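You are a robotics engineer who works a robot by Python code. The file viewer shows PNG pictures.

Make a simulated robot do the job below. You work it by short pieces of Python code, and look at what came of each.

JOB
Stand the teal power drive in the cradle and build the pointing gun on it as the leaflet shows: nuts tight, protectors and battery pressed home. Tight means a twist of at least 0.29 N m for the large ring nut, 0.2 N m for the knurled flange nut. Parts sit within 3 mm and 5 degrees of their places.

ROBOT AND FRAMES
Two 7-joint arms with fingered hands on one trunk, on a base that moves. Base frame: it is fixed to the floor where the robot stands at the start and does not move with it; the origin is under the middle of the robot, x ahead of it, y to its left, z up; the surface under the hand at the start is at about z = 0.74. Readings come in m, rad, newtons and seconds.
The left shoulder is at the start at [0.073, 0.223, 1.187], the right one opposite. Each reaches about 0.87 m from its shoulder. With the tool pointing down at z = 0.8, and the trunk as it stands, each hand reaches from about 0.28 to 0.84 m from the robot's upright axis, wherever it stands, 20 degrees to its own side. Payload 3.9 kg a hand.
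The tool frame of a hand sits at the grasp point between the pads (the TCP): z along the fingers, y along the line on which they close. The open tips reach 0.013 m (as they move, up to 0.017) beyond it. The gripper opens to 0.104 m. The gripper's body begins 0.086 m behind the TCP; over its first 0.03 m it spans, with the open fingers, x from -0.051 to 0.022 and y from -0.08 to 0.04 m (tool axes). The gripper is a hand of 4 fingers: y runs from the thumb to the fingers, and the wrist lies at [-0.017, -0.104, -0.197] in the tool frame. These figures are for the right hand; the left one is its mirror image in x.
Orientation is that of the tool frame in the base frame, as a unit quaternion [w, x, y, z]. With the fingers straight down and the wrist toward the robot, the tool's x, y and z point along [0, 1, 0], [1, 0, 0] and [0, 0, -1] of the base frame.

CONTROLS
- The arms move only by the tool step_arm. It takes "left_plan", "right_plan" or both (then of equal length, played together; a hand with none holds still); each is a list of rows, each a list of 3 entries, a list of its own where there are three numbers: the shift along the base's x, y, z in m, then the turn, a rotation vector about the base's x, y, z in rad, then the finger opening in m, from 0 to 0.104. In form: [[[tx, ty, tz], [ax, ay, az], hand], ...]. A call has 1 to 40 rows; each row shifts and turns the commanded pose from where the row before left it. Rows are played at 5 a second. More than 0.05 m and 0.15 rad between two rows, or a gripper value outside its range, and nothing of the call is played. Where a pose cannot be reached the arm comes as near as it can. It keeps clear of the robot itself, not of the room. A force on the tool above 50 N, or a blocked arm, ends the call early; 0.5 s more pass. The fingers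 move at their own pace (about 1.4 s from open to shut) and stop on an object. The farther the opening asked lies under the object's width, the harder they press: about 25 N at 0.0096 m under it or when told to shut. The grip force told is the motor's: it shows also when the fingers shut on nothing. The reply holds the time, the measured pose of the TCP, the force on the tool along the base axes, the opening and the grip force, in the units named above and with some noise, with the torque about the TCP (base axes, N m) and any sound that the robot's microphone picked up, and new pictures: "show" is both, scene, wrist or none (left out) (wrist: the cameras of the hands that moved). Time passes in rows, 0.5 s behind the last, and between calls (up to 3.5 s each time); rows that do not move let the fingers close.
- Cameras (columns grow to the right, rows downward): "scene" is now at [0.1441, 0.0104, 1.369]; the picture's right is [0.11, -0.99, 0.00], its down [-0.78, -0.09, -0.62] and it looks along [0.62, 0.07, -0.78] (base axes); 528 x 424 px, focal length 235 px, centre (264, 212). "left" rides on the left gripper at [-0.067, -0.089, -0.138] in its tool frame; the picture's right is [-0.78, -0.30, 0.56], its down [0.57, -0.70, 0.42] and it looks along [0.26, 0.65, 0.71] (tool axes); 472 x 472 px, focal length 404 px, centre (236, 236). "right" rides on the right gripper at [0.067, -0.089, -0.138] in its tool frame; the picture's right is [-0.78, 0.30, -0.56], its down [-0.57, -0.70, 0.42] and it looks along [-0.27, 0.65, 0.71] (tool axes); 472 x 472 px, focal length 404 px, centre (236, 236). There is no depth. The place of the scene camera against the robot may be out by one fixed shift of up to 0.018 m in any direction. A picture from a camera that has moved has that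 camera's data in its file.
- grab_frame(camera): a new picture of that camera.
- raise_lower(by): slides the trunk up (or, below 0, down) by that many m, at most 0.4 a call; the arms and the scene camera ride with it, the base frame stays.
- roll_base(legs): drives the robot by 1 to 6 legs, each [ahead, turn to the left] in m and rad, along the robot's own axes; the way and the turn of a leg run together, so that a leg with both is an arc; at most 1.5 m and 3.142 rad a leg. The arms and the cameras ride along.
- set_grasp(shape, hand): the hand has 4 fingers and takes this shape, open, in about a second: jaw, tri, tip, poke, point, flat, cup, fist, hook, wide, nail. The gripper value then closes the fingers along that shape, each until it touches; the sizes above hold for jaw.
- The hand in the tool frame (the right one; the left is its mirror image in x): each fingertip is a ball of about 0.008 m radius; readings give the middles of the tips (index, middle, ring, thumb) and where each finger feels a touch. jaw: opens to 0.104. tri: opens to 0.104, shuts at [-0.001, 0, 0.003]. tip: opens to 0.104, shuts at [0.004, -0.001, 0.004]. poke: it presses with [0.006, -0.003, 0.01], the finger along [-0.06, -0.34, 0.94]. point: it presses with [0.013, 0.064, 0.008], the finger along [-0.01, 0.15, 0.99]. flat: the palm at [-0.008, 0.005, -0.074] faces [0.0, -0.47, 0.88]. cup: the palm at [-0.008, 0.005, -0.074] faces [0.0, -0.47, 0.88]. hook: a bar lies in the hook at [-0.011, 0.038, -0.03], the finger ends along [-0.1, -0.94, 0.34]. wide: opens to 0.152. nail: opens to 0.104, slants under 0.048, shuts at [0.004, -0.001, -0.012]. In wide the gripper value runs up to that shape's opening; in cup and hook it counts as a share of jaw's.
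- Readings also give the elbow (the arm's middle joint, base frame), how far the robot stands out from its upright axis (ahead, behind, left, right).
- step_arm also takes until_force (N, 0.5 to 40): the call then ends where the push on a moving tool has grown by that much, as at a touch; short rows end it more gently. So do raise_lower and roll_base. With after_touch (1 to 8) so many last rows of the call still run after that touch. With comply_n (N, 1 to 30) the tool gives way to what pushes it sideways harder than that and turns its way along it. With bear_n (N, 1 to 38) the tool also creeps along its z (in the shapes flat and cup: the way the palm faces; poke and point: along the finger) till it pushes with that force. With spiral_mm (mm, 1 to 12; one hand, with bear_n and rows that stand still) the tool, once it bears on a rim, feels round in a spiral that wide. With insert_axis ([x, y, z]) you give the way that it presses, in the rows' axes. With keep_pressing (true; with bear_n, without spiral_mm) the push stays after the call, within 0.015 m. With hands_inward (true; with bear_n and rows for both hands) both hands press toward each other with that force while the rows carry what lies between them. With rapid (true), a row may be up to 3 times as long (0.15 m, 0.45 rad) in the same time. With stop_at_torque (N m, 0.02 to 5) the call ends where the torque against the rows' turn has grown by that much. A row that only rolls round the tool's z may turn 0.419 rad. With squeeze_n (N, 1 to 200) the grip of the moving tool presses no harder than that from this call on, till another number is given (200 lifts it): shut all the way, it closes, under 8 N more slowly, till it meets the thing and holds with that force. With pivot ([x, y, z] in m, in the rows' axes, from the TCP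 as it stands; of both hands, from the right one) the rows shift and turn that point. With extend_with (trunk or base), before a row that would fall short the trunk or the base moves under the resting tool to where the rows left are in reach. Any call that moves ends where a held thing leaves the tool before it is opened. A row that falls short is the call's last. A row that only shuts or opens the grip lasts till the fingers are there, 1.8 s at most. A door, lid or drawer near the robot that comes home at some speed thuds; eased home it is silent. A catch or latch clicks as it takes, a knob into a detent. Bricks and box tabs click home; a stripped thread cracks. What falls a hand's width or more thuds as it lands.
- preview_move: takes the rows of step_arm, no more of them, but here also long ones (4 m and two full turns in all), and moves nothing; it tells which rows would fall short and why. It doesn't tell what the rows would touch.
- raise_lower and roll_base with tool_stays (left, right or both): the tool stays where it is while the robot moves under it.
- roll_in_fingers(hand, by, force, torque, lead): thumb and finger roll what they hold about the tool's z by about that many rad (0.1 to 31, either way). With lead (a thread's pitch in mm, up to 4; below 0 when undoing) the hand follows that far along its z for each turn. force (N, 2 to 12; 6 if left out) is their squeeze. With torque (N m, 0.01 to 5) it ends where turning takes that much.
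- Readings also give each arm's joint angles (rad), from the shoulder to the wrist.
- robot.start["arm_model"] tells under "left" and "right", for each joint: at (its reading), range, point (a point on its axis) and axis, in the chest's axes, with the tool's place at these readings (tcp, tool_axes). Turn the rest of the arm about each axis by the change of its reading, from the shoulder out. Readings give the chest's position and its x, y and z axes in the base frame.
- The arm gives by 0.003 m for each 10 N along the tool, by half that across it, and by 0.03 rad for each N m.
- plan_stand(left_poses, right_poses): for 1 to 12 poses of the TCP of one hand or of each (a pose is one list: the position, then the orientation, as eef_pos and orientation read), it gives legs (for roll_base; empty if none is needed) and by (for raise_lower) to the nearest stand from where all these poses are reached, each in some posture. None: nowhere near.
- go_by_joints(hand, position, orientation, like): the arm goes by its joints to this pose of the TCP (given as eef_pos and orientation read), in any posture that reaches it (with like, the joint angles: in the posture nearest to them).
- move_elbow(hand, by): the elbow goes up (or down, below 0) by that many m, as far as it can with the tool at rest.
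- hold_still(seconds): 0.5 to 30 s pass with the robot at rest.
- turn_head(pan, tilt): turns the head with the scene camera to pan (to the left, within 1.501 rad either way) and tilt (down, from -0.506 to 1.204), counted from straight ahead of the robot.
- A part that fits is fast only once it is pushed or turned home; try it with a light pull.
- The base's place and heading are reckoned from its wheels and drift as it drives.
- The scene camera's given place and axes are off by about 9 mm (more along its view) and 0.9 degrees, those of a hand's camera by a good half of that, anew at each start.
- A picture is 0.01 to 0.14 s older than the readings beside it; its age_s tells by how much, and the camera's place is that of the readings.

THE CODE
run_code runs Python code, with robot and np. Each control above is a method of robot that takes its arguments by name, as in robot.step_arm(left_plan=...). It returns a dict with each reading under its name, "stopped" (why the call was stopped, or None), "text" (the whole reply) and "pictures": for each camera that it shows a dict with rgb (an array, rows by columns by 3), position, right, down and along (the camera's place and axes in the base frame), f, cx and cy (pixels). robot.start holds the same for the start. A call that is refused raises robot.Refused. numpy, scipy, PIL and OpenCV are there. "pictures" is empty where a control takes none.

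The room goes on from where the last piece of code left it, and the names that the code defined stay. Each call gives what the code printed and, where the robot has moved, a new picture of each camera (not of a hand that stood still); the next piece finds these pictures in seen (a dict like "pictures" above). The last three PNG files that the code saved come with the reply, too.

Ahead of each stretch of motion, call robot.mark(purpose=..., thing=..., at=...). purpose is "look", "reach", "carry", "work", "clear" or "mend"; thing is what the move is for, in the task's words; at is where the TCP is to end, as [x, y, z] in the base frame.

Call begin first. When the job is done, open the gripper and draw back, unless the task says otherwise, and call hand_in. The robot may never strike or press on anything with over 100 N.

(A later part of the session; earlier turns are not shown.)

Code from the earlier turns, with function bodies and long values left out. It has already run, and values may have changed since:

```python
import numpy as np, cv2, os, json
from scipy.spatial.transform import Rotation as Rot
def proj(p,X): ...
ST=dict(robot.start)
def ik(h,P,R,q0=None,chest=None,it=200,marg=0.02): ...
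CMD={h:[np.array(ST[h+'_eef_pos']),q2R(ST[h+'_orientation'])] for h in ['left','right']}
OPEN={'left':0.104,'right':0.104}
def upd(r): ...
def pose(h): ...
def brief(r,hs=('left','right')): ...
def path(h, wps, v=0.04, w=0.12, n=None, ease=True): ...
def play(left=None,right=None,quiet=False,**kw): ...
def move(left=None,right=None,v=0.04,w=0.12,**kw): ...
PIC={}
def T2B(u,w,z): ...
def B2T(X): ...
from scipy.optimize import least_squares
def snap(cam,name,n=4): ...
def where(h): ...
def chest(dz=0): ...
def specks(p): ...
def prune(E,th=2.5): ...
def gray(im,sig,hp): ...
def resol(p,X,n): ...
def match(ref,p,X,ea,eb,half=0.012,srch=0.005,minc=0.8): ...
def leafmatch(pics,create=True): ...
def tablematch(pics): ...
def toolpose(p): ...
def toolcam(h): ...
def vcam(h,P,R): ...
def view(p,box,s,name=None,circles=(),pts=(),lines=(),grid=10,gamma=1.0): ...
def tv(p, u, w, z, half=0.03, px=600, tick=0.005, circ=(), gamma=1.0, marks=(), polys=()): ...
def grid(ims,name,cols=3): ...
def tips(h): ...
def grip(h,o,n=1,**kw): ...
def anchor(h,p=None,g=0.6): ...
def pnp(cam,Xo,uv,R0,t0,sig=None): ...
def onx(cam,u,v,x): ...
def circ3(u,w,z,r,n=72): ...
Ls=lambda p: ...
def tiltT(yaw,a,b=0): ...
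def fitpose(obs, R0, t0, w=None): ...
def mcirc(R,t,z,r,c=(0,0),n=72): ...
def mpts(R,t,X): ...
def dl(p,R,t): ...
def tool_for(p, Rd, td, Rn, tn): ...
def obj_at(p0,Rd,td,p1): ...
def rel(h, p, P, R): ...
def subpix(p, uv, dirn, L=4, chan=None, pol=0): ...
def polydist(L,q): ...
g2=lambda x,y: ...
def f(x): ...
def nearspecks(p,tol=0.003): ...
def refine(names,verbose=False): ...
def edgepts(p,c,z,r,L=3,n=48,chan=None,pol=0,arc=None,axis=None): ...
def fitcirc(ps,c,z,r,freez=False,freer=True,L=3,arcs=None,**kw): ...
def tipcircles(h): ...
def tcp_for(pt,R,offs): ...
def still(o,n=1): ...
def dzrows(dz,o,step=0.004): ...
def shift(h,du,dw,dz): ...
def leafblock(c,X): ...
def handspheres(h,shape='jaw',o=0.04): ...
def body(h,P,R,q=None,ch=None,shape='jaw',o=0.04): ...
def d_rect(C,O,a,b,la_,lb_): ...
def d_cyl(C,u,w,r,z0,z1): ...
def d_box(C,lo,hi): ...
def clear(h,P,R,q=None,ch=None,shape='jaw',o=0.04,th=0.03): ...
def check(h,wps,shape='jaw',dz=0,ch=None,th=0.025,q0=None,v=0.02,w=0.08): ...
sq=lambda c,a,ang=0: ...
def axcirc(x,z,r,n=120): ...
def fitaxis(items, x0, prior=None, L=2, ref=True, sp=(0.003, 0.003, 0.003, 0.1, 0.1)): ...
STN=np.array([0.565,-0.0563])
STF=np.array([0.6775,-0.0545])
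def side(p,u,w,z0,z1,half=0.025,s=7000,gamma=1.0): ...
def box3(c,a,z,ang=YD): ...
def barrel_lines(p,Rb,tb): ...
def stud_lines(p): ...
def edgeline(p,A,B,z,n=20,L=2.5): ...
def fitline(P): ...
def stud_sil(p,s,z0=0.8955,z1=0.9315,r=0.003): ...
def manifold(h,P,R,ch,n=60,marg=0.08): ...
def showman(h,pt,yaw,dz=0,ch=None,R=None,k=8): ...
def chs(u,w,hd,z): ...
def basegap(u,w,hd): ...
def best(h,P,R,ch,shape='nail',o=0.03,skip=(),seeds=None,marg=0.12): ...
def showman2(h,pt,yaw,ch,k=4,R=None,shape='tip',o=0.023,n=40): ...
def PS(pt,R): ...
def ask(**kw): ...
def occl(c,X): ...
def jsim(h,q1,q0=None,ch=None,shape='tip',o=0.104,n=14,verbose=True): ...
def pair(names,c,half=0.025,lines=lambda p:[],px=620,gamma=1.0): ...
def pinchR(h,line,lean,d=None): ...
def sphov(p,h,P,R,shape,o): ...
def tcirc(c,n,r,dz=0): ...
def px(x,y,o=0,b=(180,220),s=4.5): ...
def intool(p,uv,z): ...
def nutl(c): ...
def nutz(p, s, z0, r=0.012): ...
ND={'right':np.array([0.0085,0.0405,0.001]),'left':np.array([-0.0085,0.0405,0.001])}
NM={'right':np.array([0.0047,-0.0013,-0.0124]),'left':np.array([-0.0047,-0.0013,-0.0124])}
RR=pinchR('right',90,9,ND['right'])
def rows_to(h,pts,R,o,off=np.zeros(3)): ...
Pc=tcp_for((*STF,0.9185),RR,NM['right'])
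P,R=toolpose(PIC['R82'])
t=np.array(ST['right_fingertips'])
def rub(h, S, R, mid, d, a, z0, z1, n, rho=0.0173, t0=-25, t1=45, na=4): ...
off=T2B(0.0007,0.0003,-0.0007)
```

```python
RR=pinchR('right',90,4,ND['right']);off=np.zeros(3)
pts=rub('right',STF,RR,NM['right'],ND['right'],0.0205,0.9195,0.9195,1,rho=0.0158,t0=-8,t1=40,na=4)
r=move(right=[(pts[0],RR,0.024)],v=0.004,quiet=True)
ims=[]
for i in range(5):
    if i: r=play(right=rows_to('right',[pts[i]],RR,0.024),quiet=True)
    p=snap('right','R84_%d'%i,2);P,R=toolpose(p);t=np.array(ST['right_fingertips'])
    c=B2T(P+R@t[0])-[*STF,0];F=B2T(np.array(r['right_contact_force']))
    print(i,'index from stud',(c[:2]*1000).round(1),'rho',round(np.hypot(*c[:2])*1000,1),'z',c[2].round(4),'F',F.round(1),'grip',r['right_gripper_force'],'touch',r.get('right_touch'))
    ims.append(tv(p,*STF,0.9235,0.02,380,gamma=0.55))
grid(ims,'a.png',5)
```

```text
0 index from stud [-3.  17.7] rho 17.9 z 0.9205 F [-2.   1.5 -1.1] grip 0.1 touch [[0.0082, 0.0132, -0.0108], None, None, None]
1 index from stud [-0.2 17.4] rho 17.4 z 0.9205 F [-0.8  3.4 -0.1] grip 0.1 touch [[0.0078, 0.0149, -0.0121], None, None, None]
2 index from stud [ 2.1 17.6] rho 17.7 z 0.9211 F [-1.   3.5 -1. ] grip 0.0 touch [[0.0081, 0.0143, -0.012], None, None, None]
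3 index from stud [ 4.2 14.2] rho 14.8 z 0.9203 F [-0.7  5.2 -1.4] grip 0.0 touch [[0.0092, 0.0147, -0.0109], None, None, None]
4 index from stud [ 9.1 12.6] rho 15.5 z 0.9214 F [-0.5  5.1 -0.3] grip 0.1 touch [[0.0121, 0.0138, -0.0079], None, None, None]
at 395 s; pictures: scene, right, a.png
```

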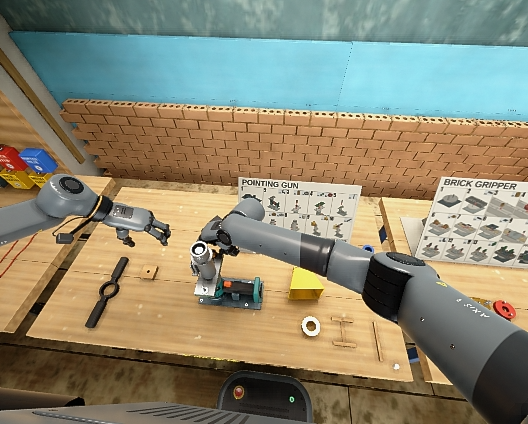

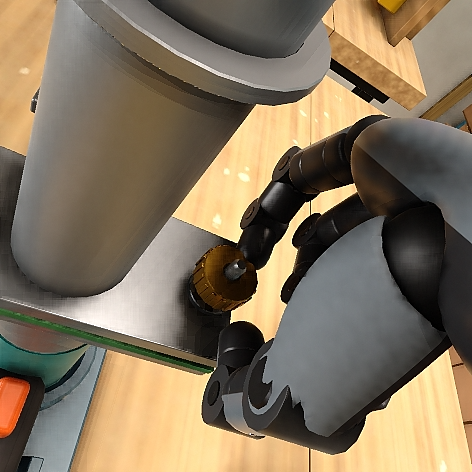

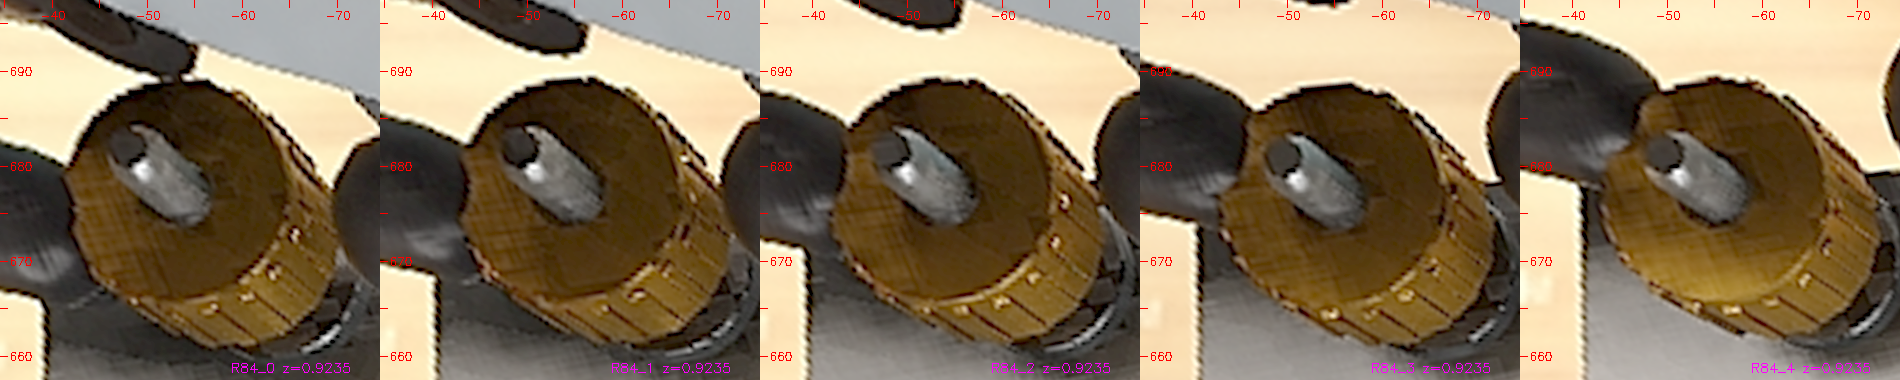

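```python
_hs0=handspheres
def handspheres(h,shape='jaw',o=0.04):
    S=_hs0(h,shape,o)
    if shape=='nail':
        s=1 if h=='right' else -1;S=np.r_[S,[(-0.011*s,0.002,-0.032,0.008)]]
    return S
q=np.array(ST['right_joint angles'])
for lean in(0,8,14):
    row=[]
    for line in range(45,136,10):
        R=pinchR('right',line,lean,ND['right']);c=min(clear('right',tcp_for((*STF,z),R,NM['right']),R,None,None,'nail',0.028,0.06)['barrel'][0] for z in(0.919,0.9135))
        P=tcp_for((*STF,0.916),R,NM['right']);e=[round(sum(ik('right',P,R,q,chest(dz),marg=0.1)[1:]),3) for dz in(0,-0.1)]
        row.append((line,round(c*1000),e))
    print(lean,row)
```

```text
0 [(45, -13, [np.float64(0.0), np.float64(0.0)]), (55, -4, [np.float64(0.0), np.float64(0.0)]), (65, 3, [np.float64(0.0), np.float64(0.001)]), (75, 7, [np.float64(0.0), np.float64(0.001)]), (85, 8, [np.float64(0.0), np.float64(0.0)]), (95, 9, [np.float64(0.0), np.float64(0.0)]), (105, 10, [np.float64(0.0), np.float64(0.0)]), (115, 6, [np.float64(0.0), np.float64(0.0)]), (125, 0, [np.float64(0.0), np.float64(0.0)]), (135, -5, [np.float64(0.081), np.float64(0.0)])]
8 [(45, -4, [np.float64(0.0), np.float64(0.0)]), (55, 4, [np.float64(0.0), np.float64(0.0)]), (65, 11, [np.float64(0.0), np.float64(0.0)]), (75, 20, [np.float64(0.0), np.float64(0.0)]), (85, 22, [np.float64(0.0), np.float64(0.0)]), (95, 22, [np.float64(0.0), np.float64(0.0)]), (105, 17, [np.float64(0.0), np.float64(0.0)]), (115, 11, [np.float64(0.002), np.float64(0.0)]), (125, 5, [np.float64(0.059), np.float64(0.0)]), (135, -2, [np.float64(0.085), np.float64(0.0)])]
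14 [(45, -2, [np.float64(0.0), np.float64(0.0)]), (55, 4, [np.float64(0.0), np.float64(0.0)]), (65, 12, [np.float64(0.0), np.float64(0.0)]), (75, 21, [np.float64(0.0), np.float64(0.0)]), (85, 27, [np.float64(0.0), np.float64(0.0)]), (95, 23, [np.float64(0.0), np.float64(0.0)]), (105, 18, [np.float64(0.002), np.float64(0.0)]), (115, 12, [np.float64(0.079), np.float64(0.0)]), (125, 6, [np.float64(0.14), np.float64(0.0)]), (135, 0, [np.float64(0.168), np.float64(0.031)])]
at 395 s; pictures: none, as the robot has not moved
```

```python
LEAN=7
R0_=pinchR('right',105,LEAN,ND['right'])
r=move(right=[(tcp_for((STF[0]+0.002,STF[1],0.9185),RR,NM['right']),RR,0.028),(tcp_for((*STF,0.9185),R0_,NM['right']),R0_,0.028)],v=0.005,quiet=True)
r=upd(robot.raise_lower(by=-0.10,tool_stays='both'));brief(r);print(r['chest position'])
for h in('left','right'): print(h,(pose(h)[0]-CMD[h][0]).round(4))
snap('right','R85');snap('left','L85');refine(['R85','L85'])
print(nutz(PIC['L85'],STF,0.923))
grid([tv(PIC['R85'],*STF,0.9235,0.02,500,gamma=0.55,circ=[(*STF,0.012)]),side(PIC['L85'],*STN,0.895,0.94,0.02,10000),side(PIC['L85'],*STF,0.895,0.94,0.02,10000)],'a.png',3)
```

```text
t 398.9 stopped: None
  left P [0.6097, 0.2619, 0.9998] F [0.1, -1.2, -0.6] T [0.01, 0.01, 0.02] open 0.0755 grip 0.0 q [0.27, 1.66, -0.72, 1.62, -0.76, 1.0, 1.53]
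  right P [0.674, 0.1072, 0.908] F [-0.2, -0.8, 0.7] T [0.03, 0.02, -0.02] open 0.0267 grip 0.1 q [1.03, 0.16, -1.18, 1.27, 1.4, -0.98, -0.48]
[0.2553, -0.2007, 1.2961]
left [-0.0009  0.0006 -0.0002]
right [ 0.0001 -0.0017  0.0024]
matches 5 4 pruned 0 {'R85': (1, [0.1, -0.1, 0.0, 0.1, 0.3, 0.2]), 'L85': (8, [0.0, 0.0, -0.1, -0.1, -0.0, 0.8])}
0.922891376319003
at 399 s; pictures: scene, right, a.png
```

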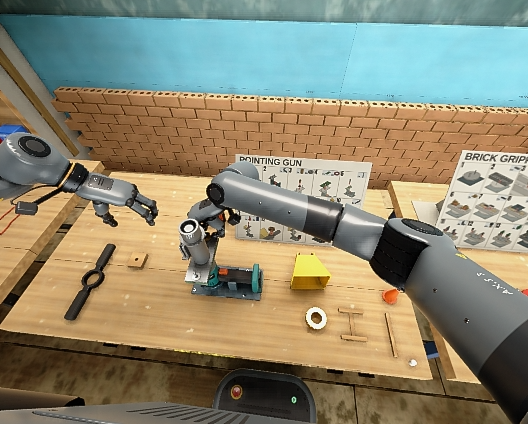

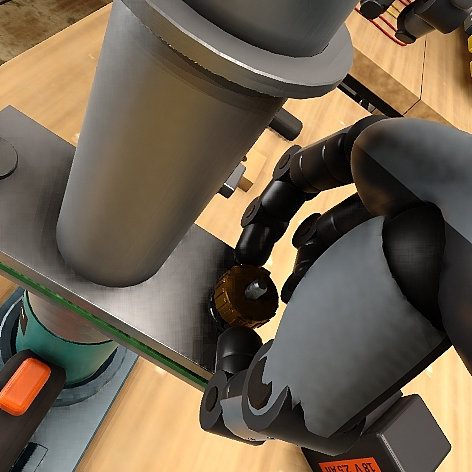

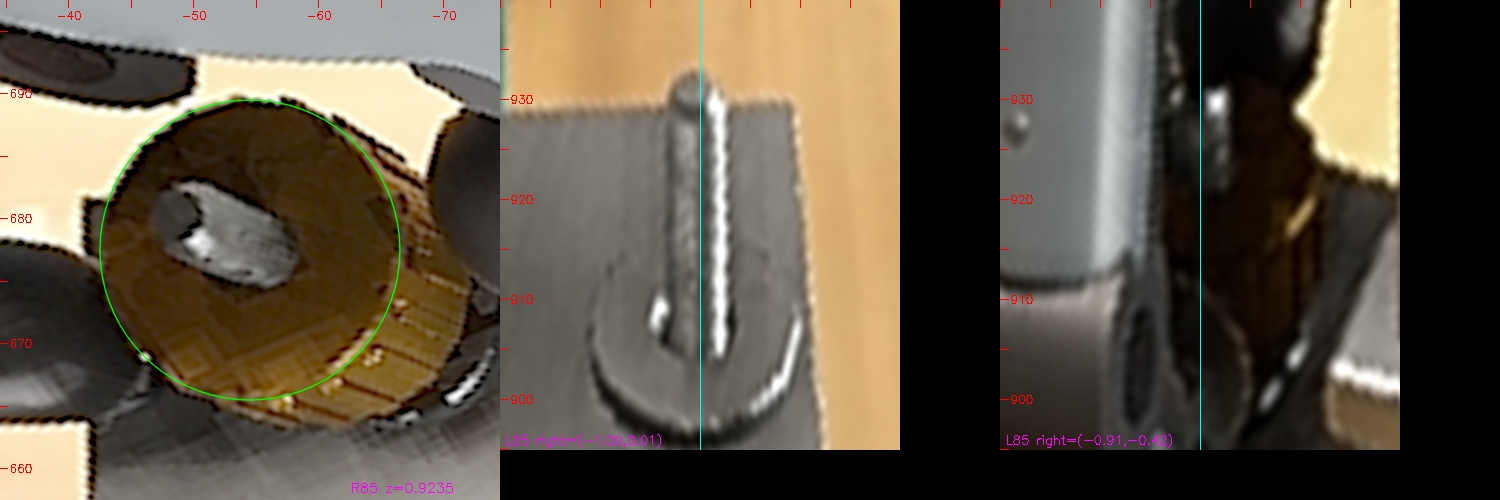

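```python
def rows_poses(h,L,start=None):
    P,R=start or CMD[h];rows=[]
    for Q,Rq,o in L:
        rows.append([(Q-P).tolist(),Rot.from_matrix(Rq@R.T).as_rotvec().tolist(),float(o)]);P,R=Q,Rq
    return rows
def npose(h,S,line,z,lean,off=(0,0,0)):
    R=pinchR(h,line,lean,ND[h]);return tcp_for((S[0]+off[0],S[1]+off[1],z+off[2]),R,NM[h]),R
def sweep(h,S,a0,a1,z0,z1,lean,o,n,off=(0,0,0)):
    t=np.cumsum([0.7]+[1]*(n-2)+[0.7]) if n>2 else np.arange(1,n+1.);t=t/t[-1]
    return [(*npose(h,S,a0+(a1-a0)*s,z0+(z1-z0)*s,lean,off),o) for s in t]
L_=sweep('right',STF,105,120,0.9183,0.9183,LEAN,0.028,2)
r=play(right=rows_poses('right',L_));print(tips('right')[[0,3]].round(4))
L_=[(*npose('right',STF,120,0.9183,LEAN),0.012)]+sweep('right',STF,120,60,0.9183,0.9181,LEAN,0.012,4)
r=play(right=rows_poses('right',L_),rapid=True,squeeze_n=9);print(tips('right')[[0,3]].round(4));where('right')
snap('left','L86');snap('right','R86');refine(['L86']);print(nutz(PIC['L86'],STF,0.923))
grid([view(PIC['L86'],(100,0,340,240),3,gamma=0.7,grid=20)]+pair(['L86'],(*STF,0.925),px=720,half=0.03,lines=lambda p:nutl((*STF,0.9235))[:1],gamma=0.7),'a.png',2)
```

```text
right meas-cmd mm [ 0.3 -0.6  1.7] rad [ 0.006 -0.001  0.005]
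t 399.8 stopped: None
  right P [0.6735, 0.1089, 0.9071] F [0.3, -0.3, 0.4] T [0.0, 0.0, 0.0] open 0.0267 grip 0.1 q [1.1, 0.04, -1.13, 1.05, 1.57, -1.13, -0.86]
   right joints allow a turn about the tool's z of : [2.269, -0.349]
[[ 0.6663 -0.0356  0.9199]
 [ 0.6883 -0.0737  0.9207]]
right meas-cmd mm [-0.9  0.8  1.8] rad [ 0.004 -0.004 -0.003]
t 401.8 stopped: None
  right P [0.6737, 0.1072, 0.907] F [-2.1, 1.7, 0.4] T [-0.05, -0.02, 0.01] open 0.0173 grip 9.1 q [0.82, 0.22, -1.25, 1.56, 0.53, -0.96, 0.7]
   right_touch : [[0.0079, 0.0098, -0.0121], None, None, [0.0012, -0.011, -0.0132]]
   right joints allow a turn about the tool's z of : [1.047, -1.571]
[[ 0.6842 -0.039   0.9201]
 [ 0.6694 -0.0691  0.9208]]
right T [ 0.68   -0.0547  0.907 ] yaw 47.9 z-axis [-0.088  0.085 -0.992]
matches 6 14 pruned 0 {'L86': (20, [-0.2, 0.2, 0.0, -0.7, -0.4, 0.3])}
0.9231919885622857
at 402 s; pictures: scene, right, a.png
```

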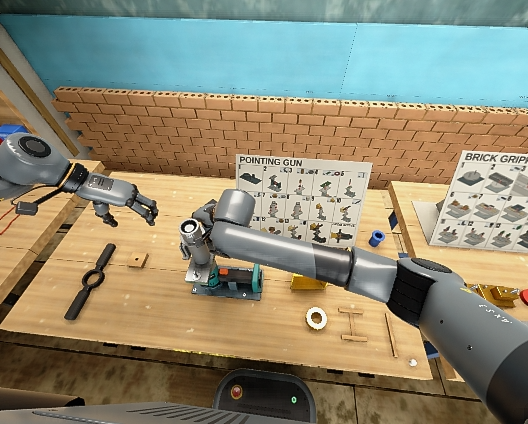

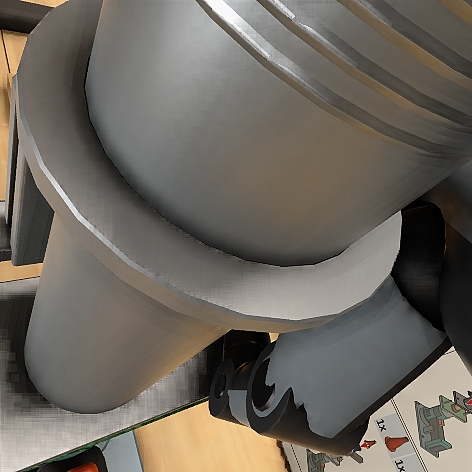

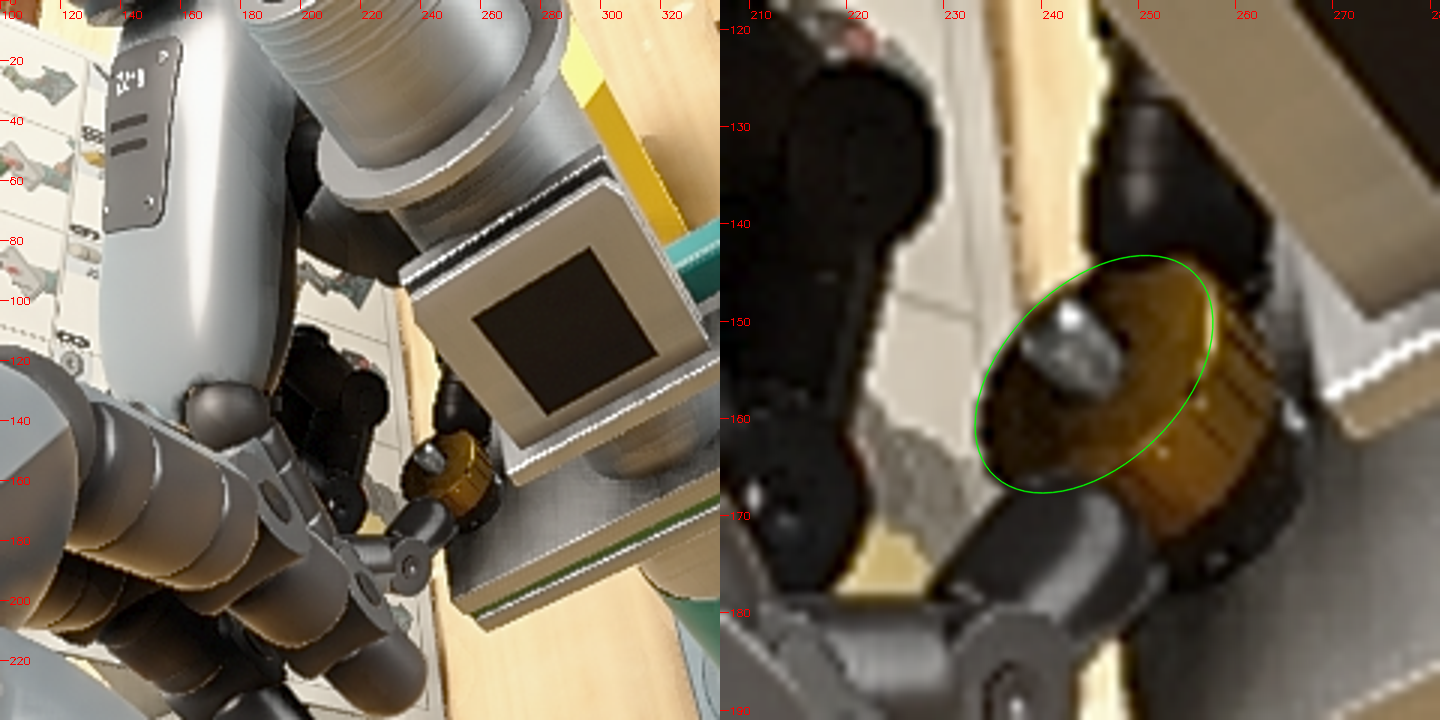

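```python
CMD['right'][0]=CMD['right'][0]+[0,0,0.0018]
def strokes(h,S,a0,a1,z,n,lean,oo=0.028,oc=0.012,sq=9,off=(0,0,0),zmin=0.9137,verbose=True,**kw):
    dz=abs(a0-a1)/360*0.001
    while n>0:
        k=min(4,n);n-=k;L=[];last=(CMD[h][0],CMD[h][1])
        for i in range(k):
            z1=max(z-dz,zmin)
            L+=[(*last,oo)]+sweep(h,S,a1,a0,z,z,lean,oo,4,off);last=L[-1][:2]
            L+=[(*last,oc)]+sweep(h,S,a0,a1,z,z1,lean,oc,4,off);last=L[-1][:2];z=z1
        r=play(**{h:rows_poses(h,L)},rapid=True,squeeze_n=sq,quiet=True,**kw)
        t=tips(h)[[0,3]].mean(0)
        if verbose: print('t',r['clock'],'z',round(z,4),'mid',((t-[*S,z])*1000).round(1),'F',B2T(np.array(r[h+'_contact_force'])).round(1),'Tz',r[h+'_wrist_torque'][2],'open',r[h+'_opening'],r[h+'_gripper_force'],r['stopped'],r.get('sound',''))
        if r['stopped']: break
    return z,r
zz,r=strokes('right',STF,121,60,0.9185,12,LEAN)
snap('left','L87');refine(['L87']);print(nutz(PIC['L87'],STF,0.9215))
grid(pair(['L86','L87'],(*STF,0.925),px=720,half=0.03,lines=lambda p:nutl((*STF,0.9235))[:1],gamma=0.7),'a.png',2)
```

```text
t 415.0 z 0.9178 mid [-1.8  0.1  0. ] F [-0.4  2.1  0.8] Tz -0.01 open 0.0178 9.1 None 
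t 428.5 z 0.9171 mid [-1.5  0.8  0.3] F [-1.1  3.   0.1] Tz 0.04 open 0.0173 8.8 None 
t 441.9 z 0.9165 mid [-2.2  0.3  1.1] F [1.1 4.3 0.5] Tz 0.01 open 0.0173 8.6 None 
matches 6 14 pruned 0 {'L87': (20, [-0.1, -0.1, 0.0, -0.0, -0.3, 0.1])}
0.9216512526017583
at 442 s; pictures: scene, a.png
```

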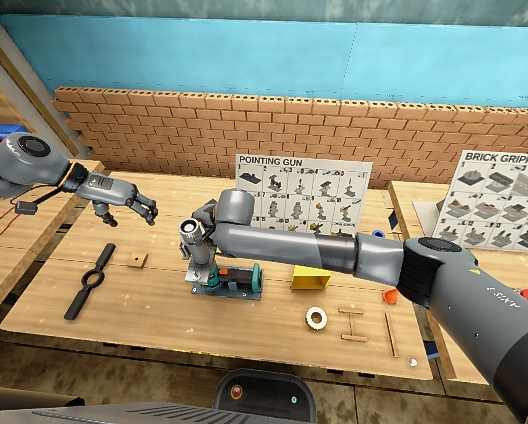

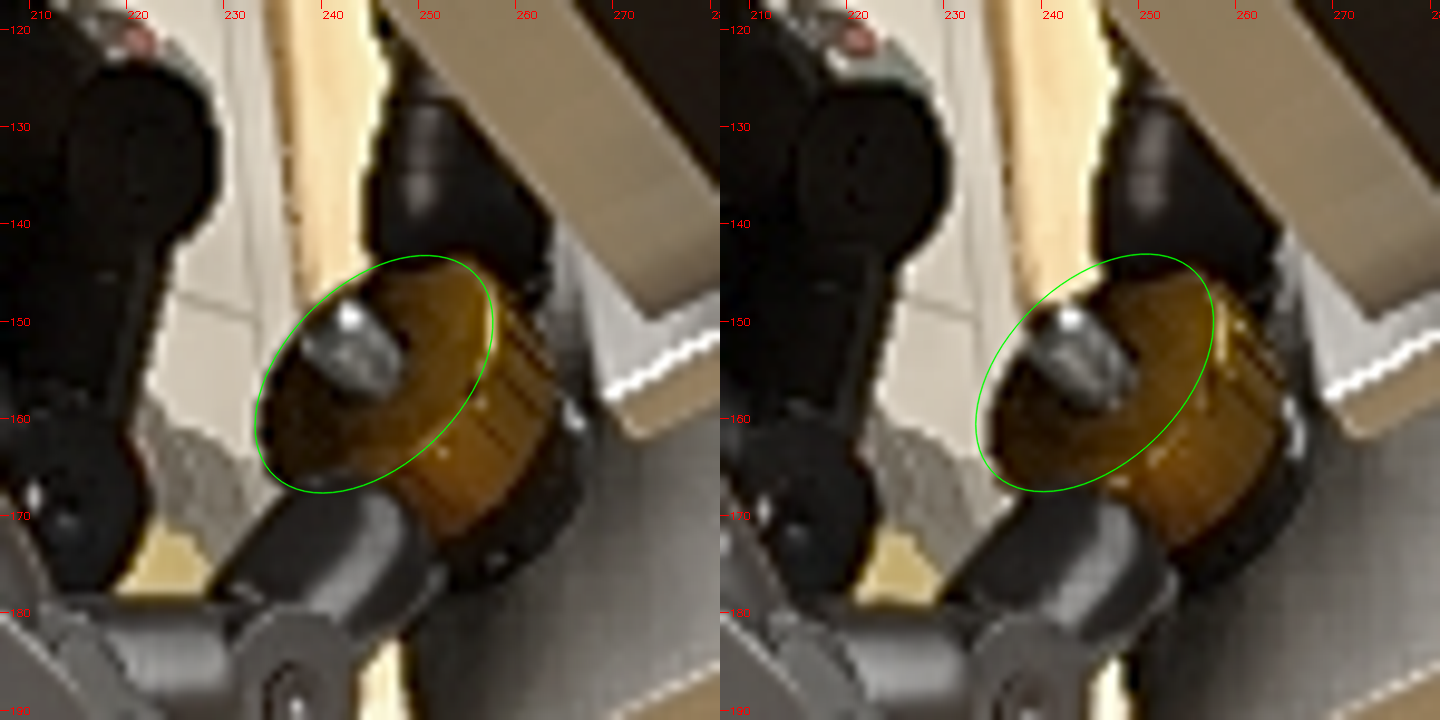

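```python
OFF=(0.001,0.001,-0.0005)
zz,r=strokes('right',STF,122,59,0.9168,20,LEAN,off=OFF)
snap('left','L88');refine(['L88']);print(nutz(PIC['L88'],STF,0.919))
grid(pair(['L87','L88'],(*STF,0.92),px=720,half=0.03,lines=lambda p:nutl((*STF,0.917))[:1],gamma=0.7),'a.png',2)
```

```text
t 455.4 z 0.9161 mid [ 0.9 -0.2  2.9] F [ 0.1 -0.1  0.3] Tz 0.02 open 0.0173 8.7 None 
t 468.7 z 0.9154 mid [-0.5 -0.8  2.5] F [-0.9 -1.8 -0.6] Tz 0.04 open 0.0179 4.3 None 
t 482.6 z 0.9147 mid [ 1.5 -0.6  0.5] F [ 0.4 -0.3  1.5] Tz 0.02 open 0.0181 6.4 None 
t 495.8 z 0.914 mid [ 1.8 -1.1  0.3] F [-1.9 -1.2 -0.7] Tz 0.03 open 0.0175 5.1 None 
t 509.2 z 0.9137 mid [ 1.3 -0.7  1.2] F [-0.8 -0.1 -0.3] Tz 0.15 open 0.0172 9.2 None 
matches 6 15 pruned 0 {'L88': (21, [0.1, 0.1, -0.1, 0.0, -0.1, 0.0])}
0.9193055814693295
at 509 s; pictures: scene, right, a.png
```

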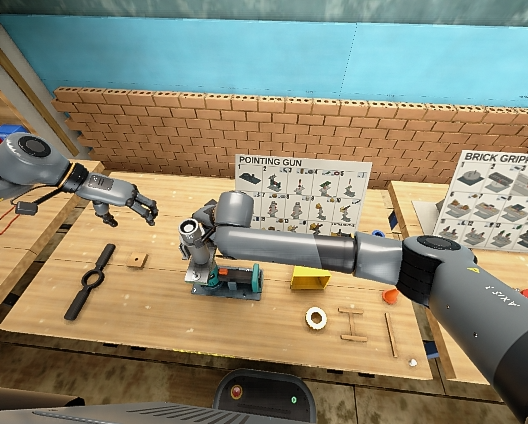

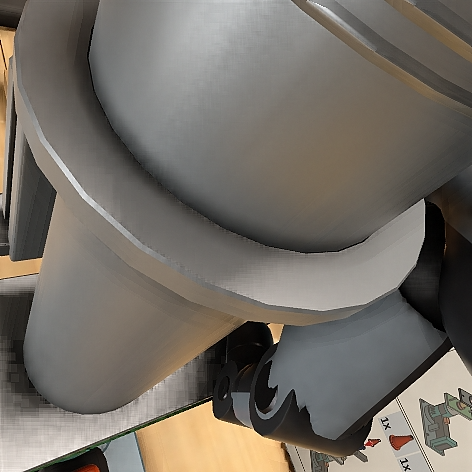

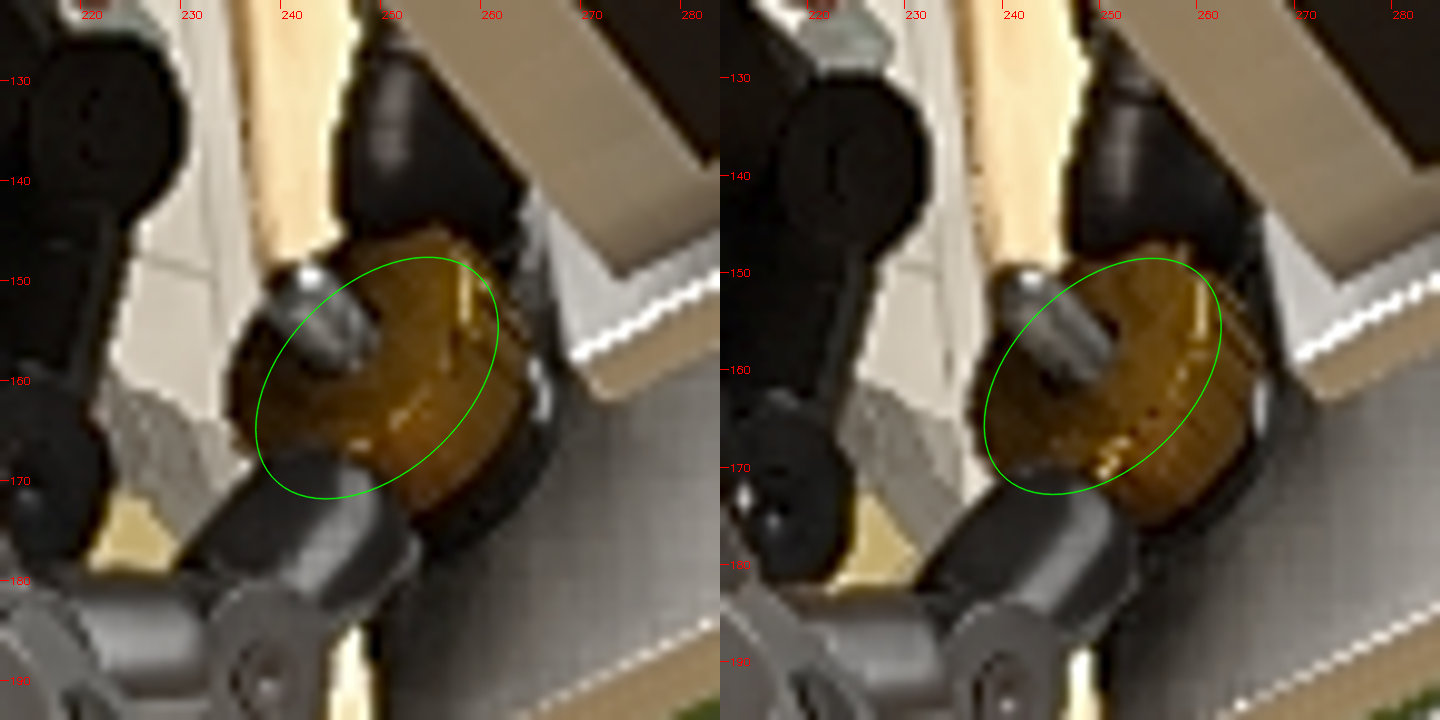

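```python
g=robot.grab_frame(camera='right');print([k for k in g if k!='pictures'],g['text'][:300])
```

```text
['stopped', 'text', 'taken'] taken
at 509 s; pictures: none, as the robot has not moved
```

```python
OFF=(0.0002,0.0012,-0.0008)
L=[(*CMD['right'],0.028)]+sweep('right',STF,59,112,0.9142,0.9142,LEAN,0.028,4,OFF)
r=play(right=rows_poses('right',L),rapid=True,quiet=True)
r=play(right=still(0.0,2),squeeze_n=22);print(tips('right')[[0,3]].round(4))
L=sweep('right',STF,112,66,0.9142,0.9141,LEAN,0.0,20,OFF)
r=play(right=rows_poses('right',L),stop_at_torque=0.29);where('right');print(tips('right')[[0,3]].round(4))
```

```text
right meas-cmd mm [-0.1 -1.   1.1] rad [ 0.004 -0.001  0.004]
t 513.0 stopped: None
  right P [0.6734, 0.1094, 0.9016] F [-0.5, -0.2, 0.2] T [0.0, -0.03, 0.01] open 0.0168 grip 9.8 q [1.18, 0.14, -1.32, 1.16, 1.69, -0.92, -0.68]
   left_mean force : [0.09, -0.1, 0.07]
   right_mean force : [-0.13, 0.01, 0.34]
   right_touch : [[0.0076, 0.0091, -0.0126], None, None, [0.0024, -0.0128, -0.0128]]
   right joints allow a turn about the tool's z of : [2.269, -0.349]
[[ 0.6712 -0.0396  0.9135]
 [ 0.6857 -0.0704  0.914 ]]
right meas-cmd mm [-2.7 -0.2  1.5] rad [ 0.005 -0.004  0.006]
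t 519.4 stopped: None
  right P [0.6718, 0.1078, 0.9019] F [-3.9, 0.2, 0.7] T [0.01, -0.1, 0.1] open 0.0116 grip 21.6 q [1.04, 0.3, -1.45, 1.56, 0.72, -0.77, 0.75]
   right_touch : [[0.0045, 0.0074, -0.0112], None, None, [0.0025, -0.0126, -0.013]]
   right joints allow a turn about the tool's z of : [1.396, -1.396]
right T [ 0.6783 -0.0536  0.9019] yaw 54.4 z-axis [-0.097  0.075 -0.992]
[[ 0.6788 -0.0419  0.9155]
 [ 0.6682 -0.0659  0.9158]]
at 519 s; pictures: scene, right
```

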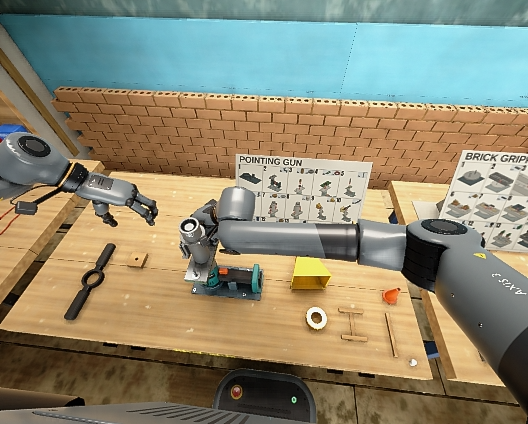

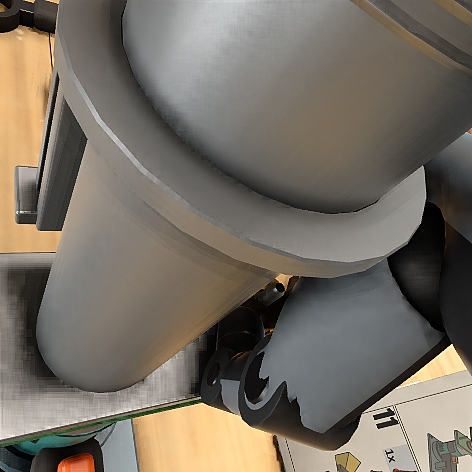

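```python
print(ST['right_fingertips'])
snap('left','L89');refine(['L89']);print(nutz(PIC['L89'],STF,0.919))
grid(pair(['L88','L89'],(*STF,0.92),px=720,half=0.03,lines=lambda p:nutl((*STF,0.919))[:1],gamma=0.7),'a.png',2)
for lean in(0,5,8):
    row=[]
    for yw in range(45,121,10):
        R=tiltT(yw,0,lean);c=clear('right',tcp_for((*STF,0.915),R,[-0.001,-0.001,0.0035]),R,None,None,'tri',0.026,0.06)['barrel'][0]
        row.append((yw,round(c*1000)))
    print(lean,row)
```

```text
[[0.008, 0.0099, -0.0127], [-0.0106, -0.0025, -0.0571], [-0.0299, -0.0042, -0.0639], [0.0028, -0.0158, -0.0137]]
matches 6 14 pruned 0 {'L89': (20, [0.1, 0.0, -0.1, 0.1, 0.2, -0.2])}
0.9203244871265163
0 [(45, -9), (55, 0), (65, 5), (75, 9), (85, 9), (95, 4), (105, -1), (115, -9)]
5 [(45, -1), (55, 7), (65, 16), (75, 17), (85, 16), (95, 10), (105, 3), (115, -5)]
8 [(45, 4), (55, 12), (65, 20), (75, 22), (85, 17), (95, 10), (105, 4), (115, -3)]
at 519 s; pictures: a.png
```

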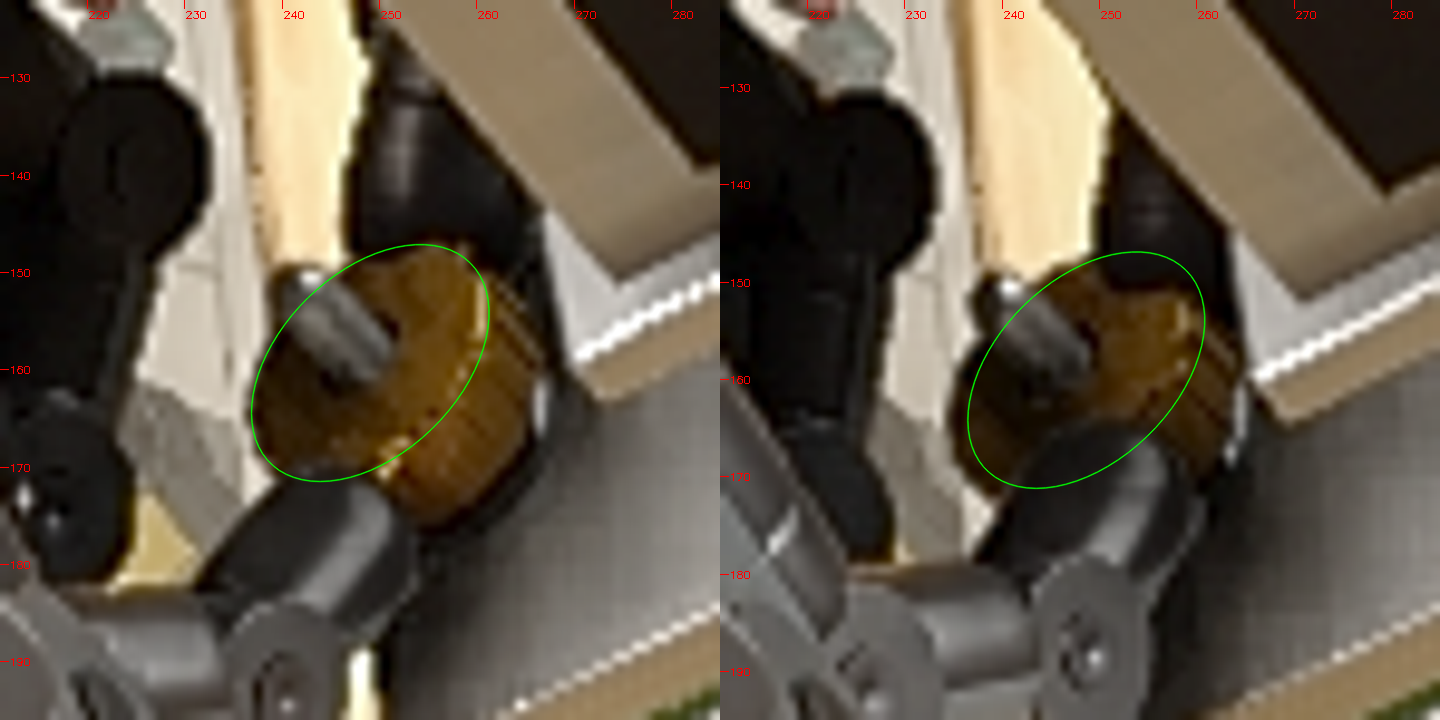

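```python
where('right');print(B2T(CMD['right'][0]).round(4),ST['clock'])
TM={'right':np.array([-0.001,0.001,0.0035]),'left':np.array([0.001,0.001,0.0035])}
def tpose(h,S,yw,z,lean,off=(0,0,0)):
    R=tiltT(yw,0,lean);return tcp_for((S[0]+off[0],S[1]+off[1],z+off[2]),R,TM[h]),R
r=grip('right',0.032,1,quiet=True)
Pt,Rt=tpose('right',STF,92,0.9205,5)
w_,c_=check('right',[(Pt,Rt,0.034)],'nail')
r=move(right=[(Pt,Rt,0.034)],v=0.006,w=0.14,quiet=True)
r=upd(robot.set_grasp(shape='tri',hand='right'));OPEN['right']=0.104
Pt,Rt=tpose('right',STF,96,0.9152,5)
r=play(right=path('right',[(Pt,Rt,0.034)],n=5))
snap('right','R90');snap('left','L90');refine(['R90','L90'])
P,R=toolpose(PIC['R90']);print('nut in tool',(R.T@(T2B(*STF,0.915)-P)).round(4),ST['right_fingertips']);print(tips('right').round(4));print(nutz(PIC['L90'],STF,0.919))
grid(pair(['R90','L90'],(*STF,0.918),px=800,half=0.04,lines=lambda p:nutl((*STF,0.919))[:1],gamma=0.65),'a.png',2)
```

```text
right T [ 0.6783 -0.0536  0.9019] yaw 54.4 z-axis [-0.097  0.075 -0.992]
[ 0.681  -0.0541  0.9004] 519.4
right ik 0.0 q [1.24, 0.27, -1.42, 1.39, 1.57, -0.77, -0.35] clear {'drive': (0.001, [0.669, -0.075, 0.914]), 'barrel': (0.013, [0.667, -0.017, 0.95])}
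right meas-cmd mm [-0.3  0.4  1.5] rad [ 0.003 -0.001  0.001]
t 524.9 stopped: None
  right P [0.6706, 0.106, 0.9203] F [0.4, -0.2, -0.5] T [0.0, 0.03, 0.04] open 0.0369 grip 0.1 q [1.23, 0.25, -1.39, 1.34, 1.63, -0.82, -0.48]
   right joints allow a turn about the tool's z of : [2.269, -0.698]
matches 7 3 pruned 0 {'R90': (3, [0.0, 0.0, 0.0, -0.1, 0.1, 0.0]), 'L90': (7, [0.3, 0.3, -0.1, -0.8, 0.7, -0.3])}
nut in tool [-0.0017  0.0015  0.0049] [[0.0085, 0.0259, 0.0043], [-0.0104, 0.0259, 0.0033], [-0.0296, -0.0068, -0.0543], [0.0, -0.0278, 0.0035]]
[[ 0.6652 -0.0303  0.9168]
 [ 0.684  -0.0283  0.9162]
 [ 0.7113 -0.0584  0.9719]
 [ 0.6793 -0.0828  0.9167]]
0.9203961426986962
at 525 s; pictures: scene, right, a.png
```

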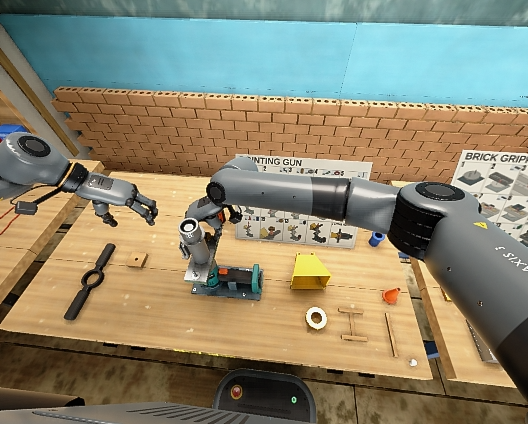

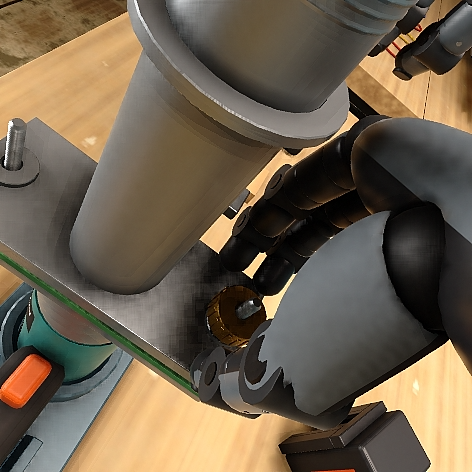

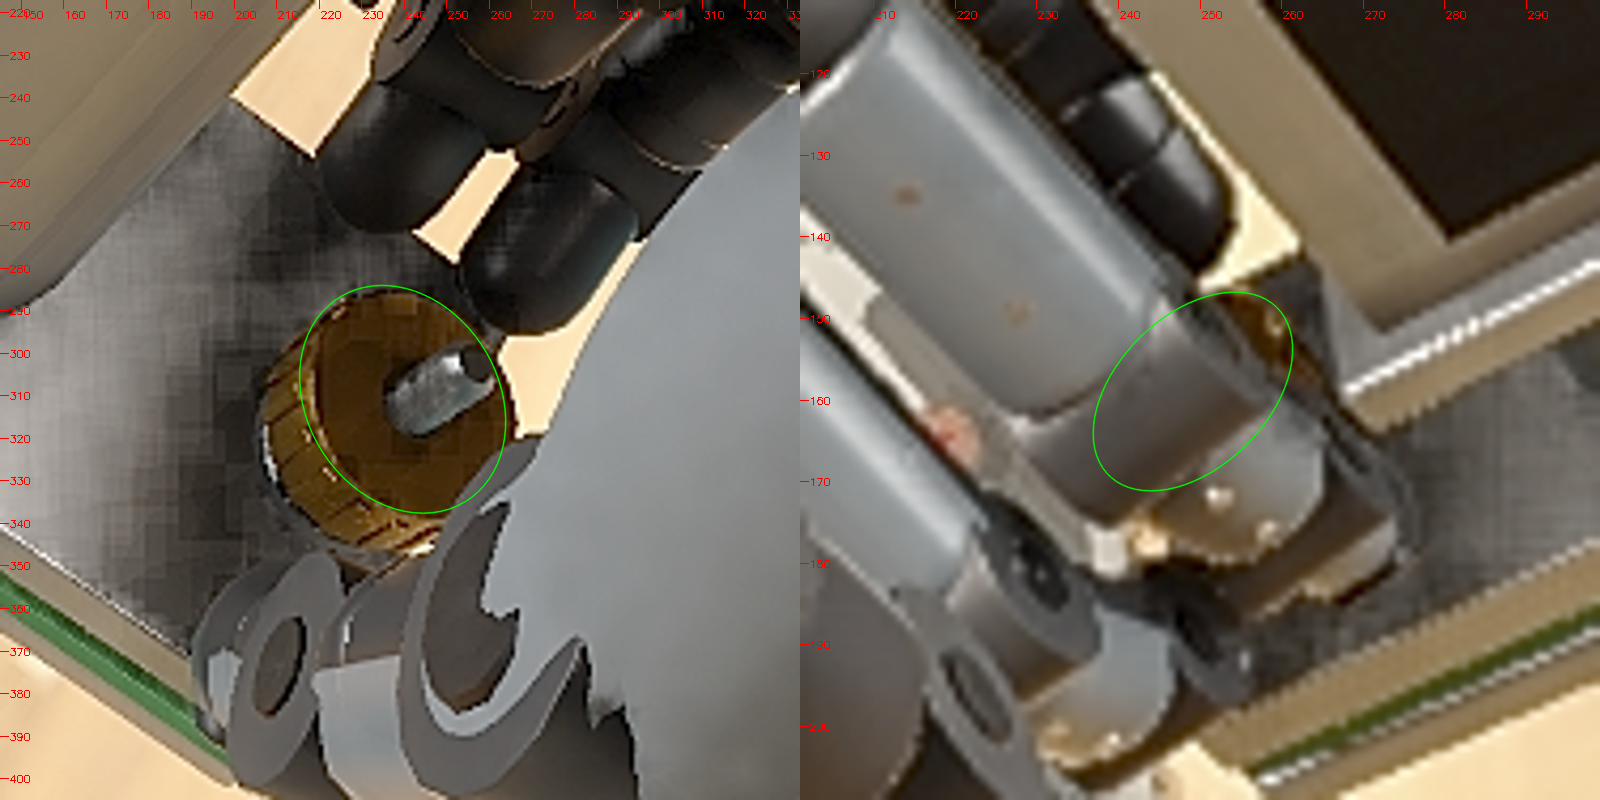

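```python
OFF=np.array([0.0016,0.0002,-0.002])
L=[(*tpose('right',STF,96,0.9152,5,OFF),0.028)]
r=play(right=rows_poses('right',L)+still(0.0,4),squeeze_n=25);print(tips('right').round(4))
L=[(*tpose('right',STF,a,0.9152,5,OFF),0.0) for a in np.linspace(96,58,9)[1:]]
r=play(right=rows_poses('right',L),stop_at_torque=0.27);where('right');print(tips('right').round(4),ST['right_fingertips'])
snap('right','R91');snap('left','L91');refine(['L91'])
grid(pair(['R91','L91'],(*STF,0.918),px=800,half=0.04,lines=lambda p:nutl((*STF,0.919))[:1],gamma=0.65),'a.png',2)
```

```text
right meas-cmd mm [-1.2 -1.3  1.2] rad [ 0.003 -0.001  0.001]
t 526.9 stopped: None
  right P [0.6712, 0.1049, 0.918] F [-0.7, -0.5, 0.3] T [0.01, -0.03, 0.05] open 0.0138 grip 24.7 q [1.23, 0.24, -1.39, 1.33, 1.63, -0.82, -0.49]
   left_mean force : [-0.32, 0.4, -0.05]
   right_mean force : [-0.16, -1.39, -0.01]
   right_touch : [[0.0053, 0.0112, 0.0035], [-0.0084, 0.0106, 0.0046], None, [-0.0012, -0.0101, 0.0024]]
   right joints allow a turn about the tool's z of : [2.269, -0.698]
[[ 0.6671 -0.0434  0.9151]
 [ 0.6865 -0.0407  0.9141]
 [ 0.7129 -0.0587  0.977 ]
 [ 0.6781 -0.0723  0.9157]]
right meas-cmd mm [ 3.1 -3.6  0.1] rad [ 0.004 -0.007  0.017]
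t 530.2 stopped: stopped in row 8 (right hand): the torque grew by the amount asked; the commanded pose is now the measured one
  right P [0.6749, 0.103, 0.9169] F [2.5, -0.4, 0.0] T [0.05, -0.01, 0.28] open 0.0127 grip 25.1 q [1.13, 0.35, -1.5, 1.6, 0.8, -0.74, 0.71]
   right_touch : [[0.0057, 0.0122, 0.004], [-0.0076, 0.0069, 0.0029], None, [0.0009, -0.0111, 0.0026]]
   right joints allow a turn about the tool's z of : [1.571, -1.396]
   stopped in row 8 (right hand) : the torque grew by the amount asked; the commanded pose is now the measured one
right T [ 0.6802 -0.059   0.9169] yaw 59.0 z-axis [-0.067  0.047 -0.997]
[[ 0.681  -0.0415  0.9135]
 [ 0.6941 -0.0556  0.9143]
 [ 0.7086 -0.081   0.9796]
 [ 0.6736 -0.0718  0.9149]] [[0.008, 0.0154, 0.0042], [-0.0104, 0.0101, 0.0018], [-0.0304, -0.0038, -0.0654], [-0.0011, -0.0143, 0.0018]]
matches 4 11 pruned 0 {'L91': (15, [0.3, 0.3, -0.1, -0.8, 0.9, -0.4])}
at 530 s; pictures: scene, right, a.png
```

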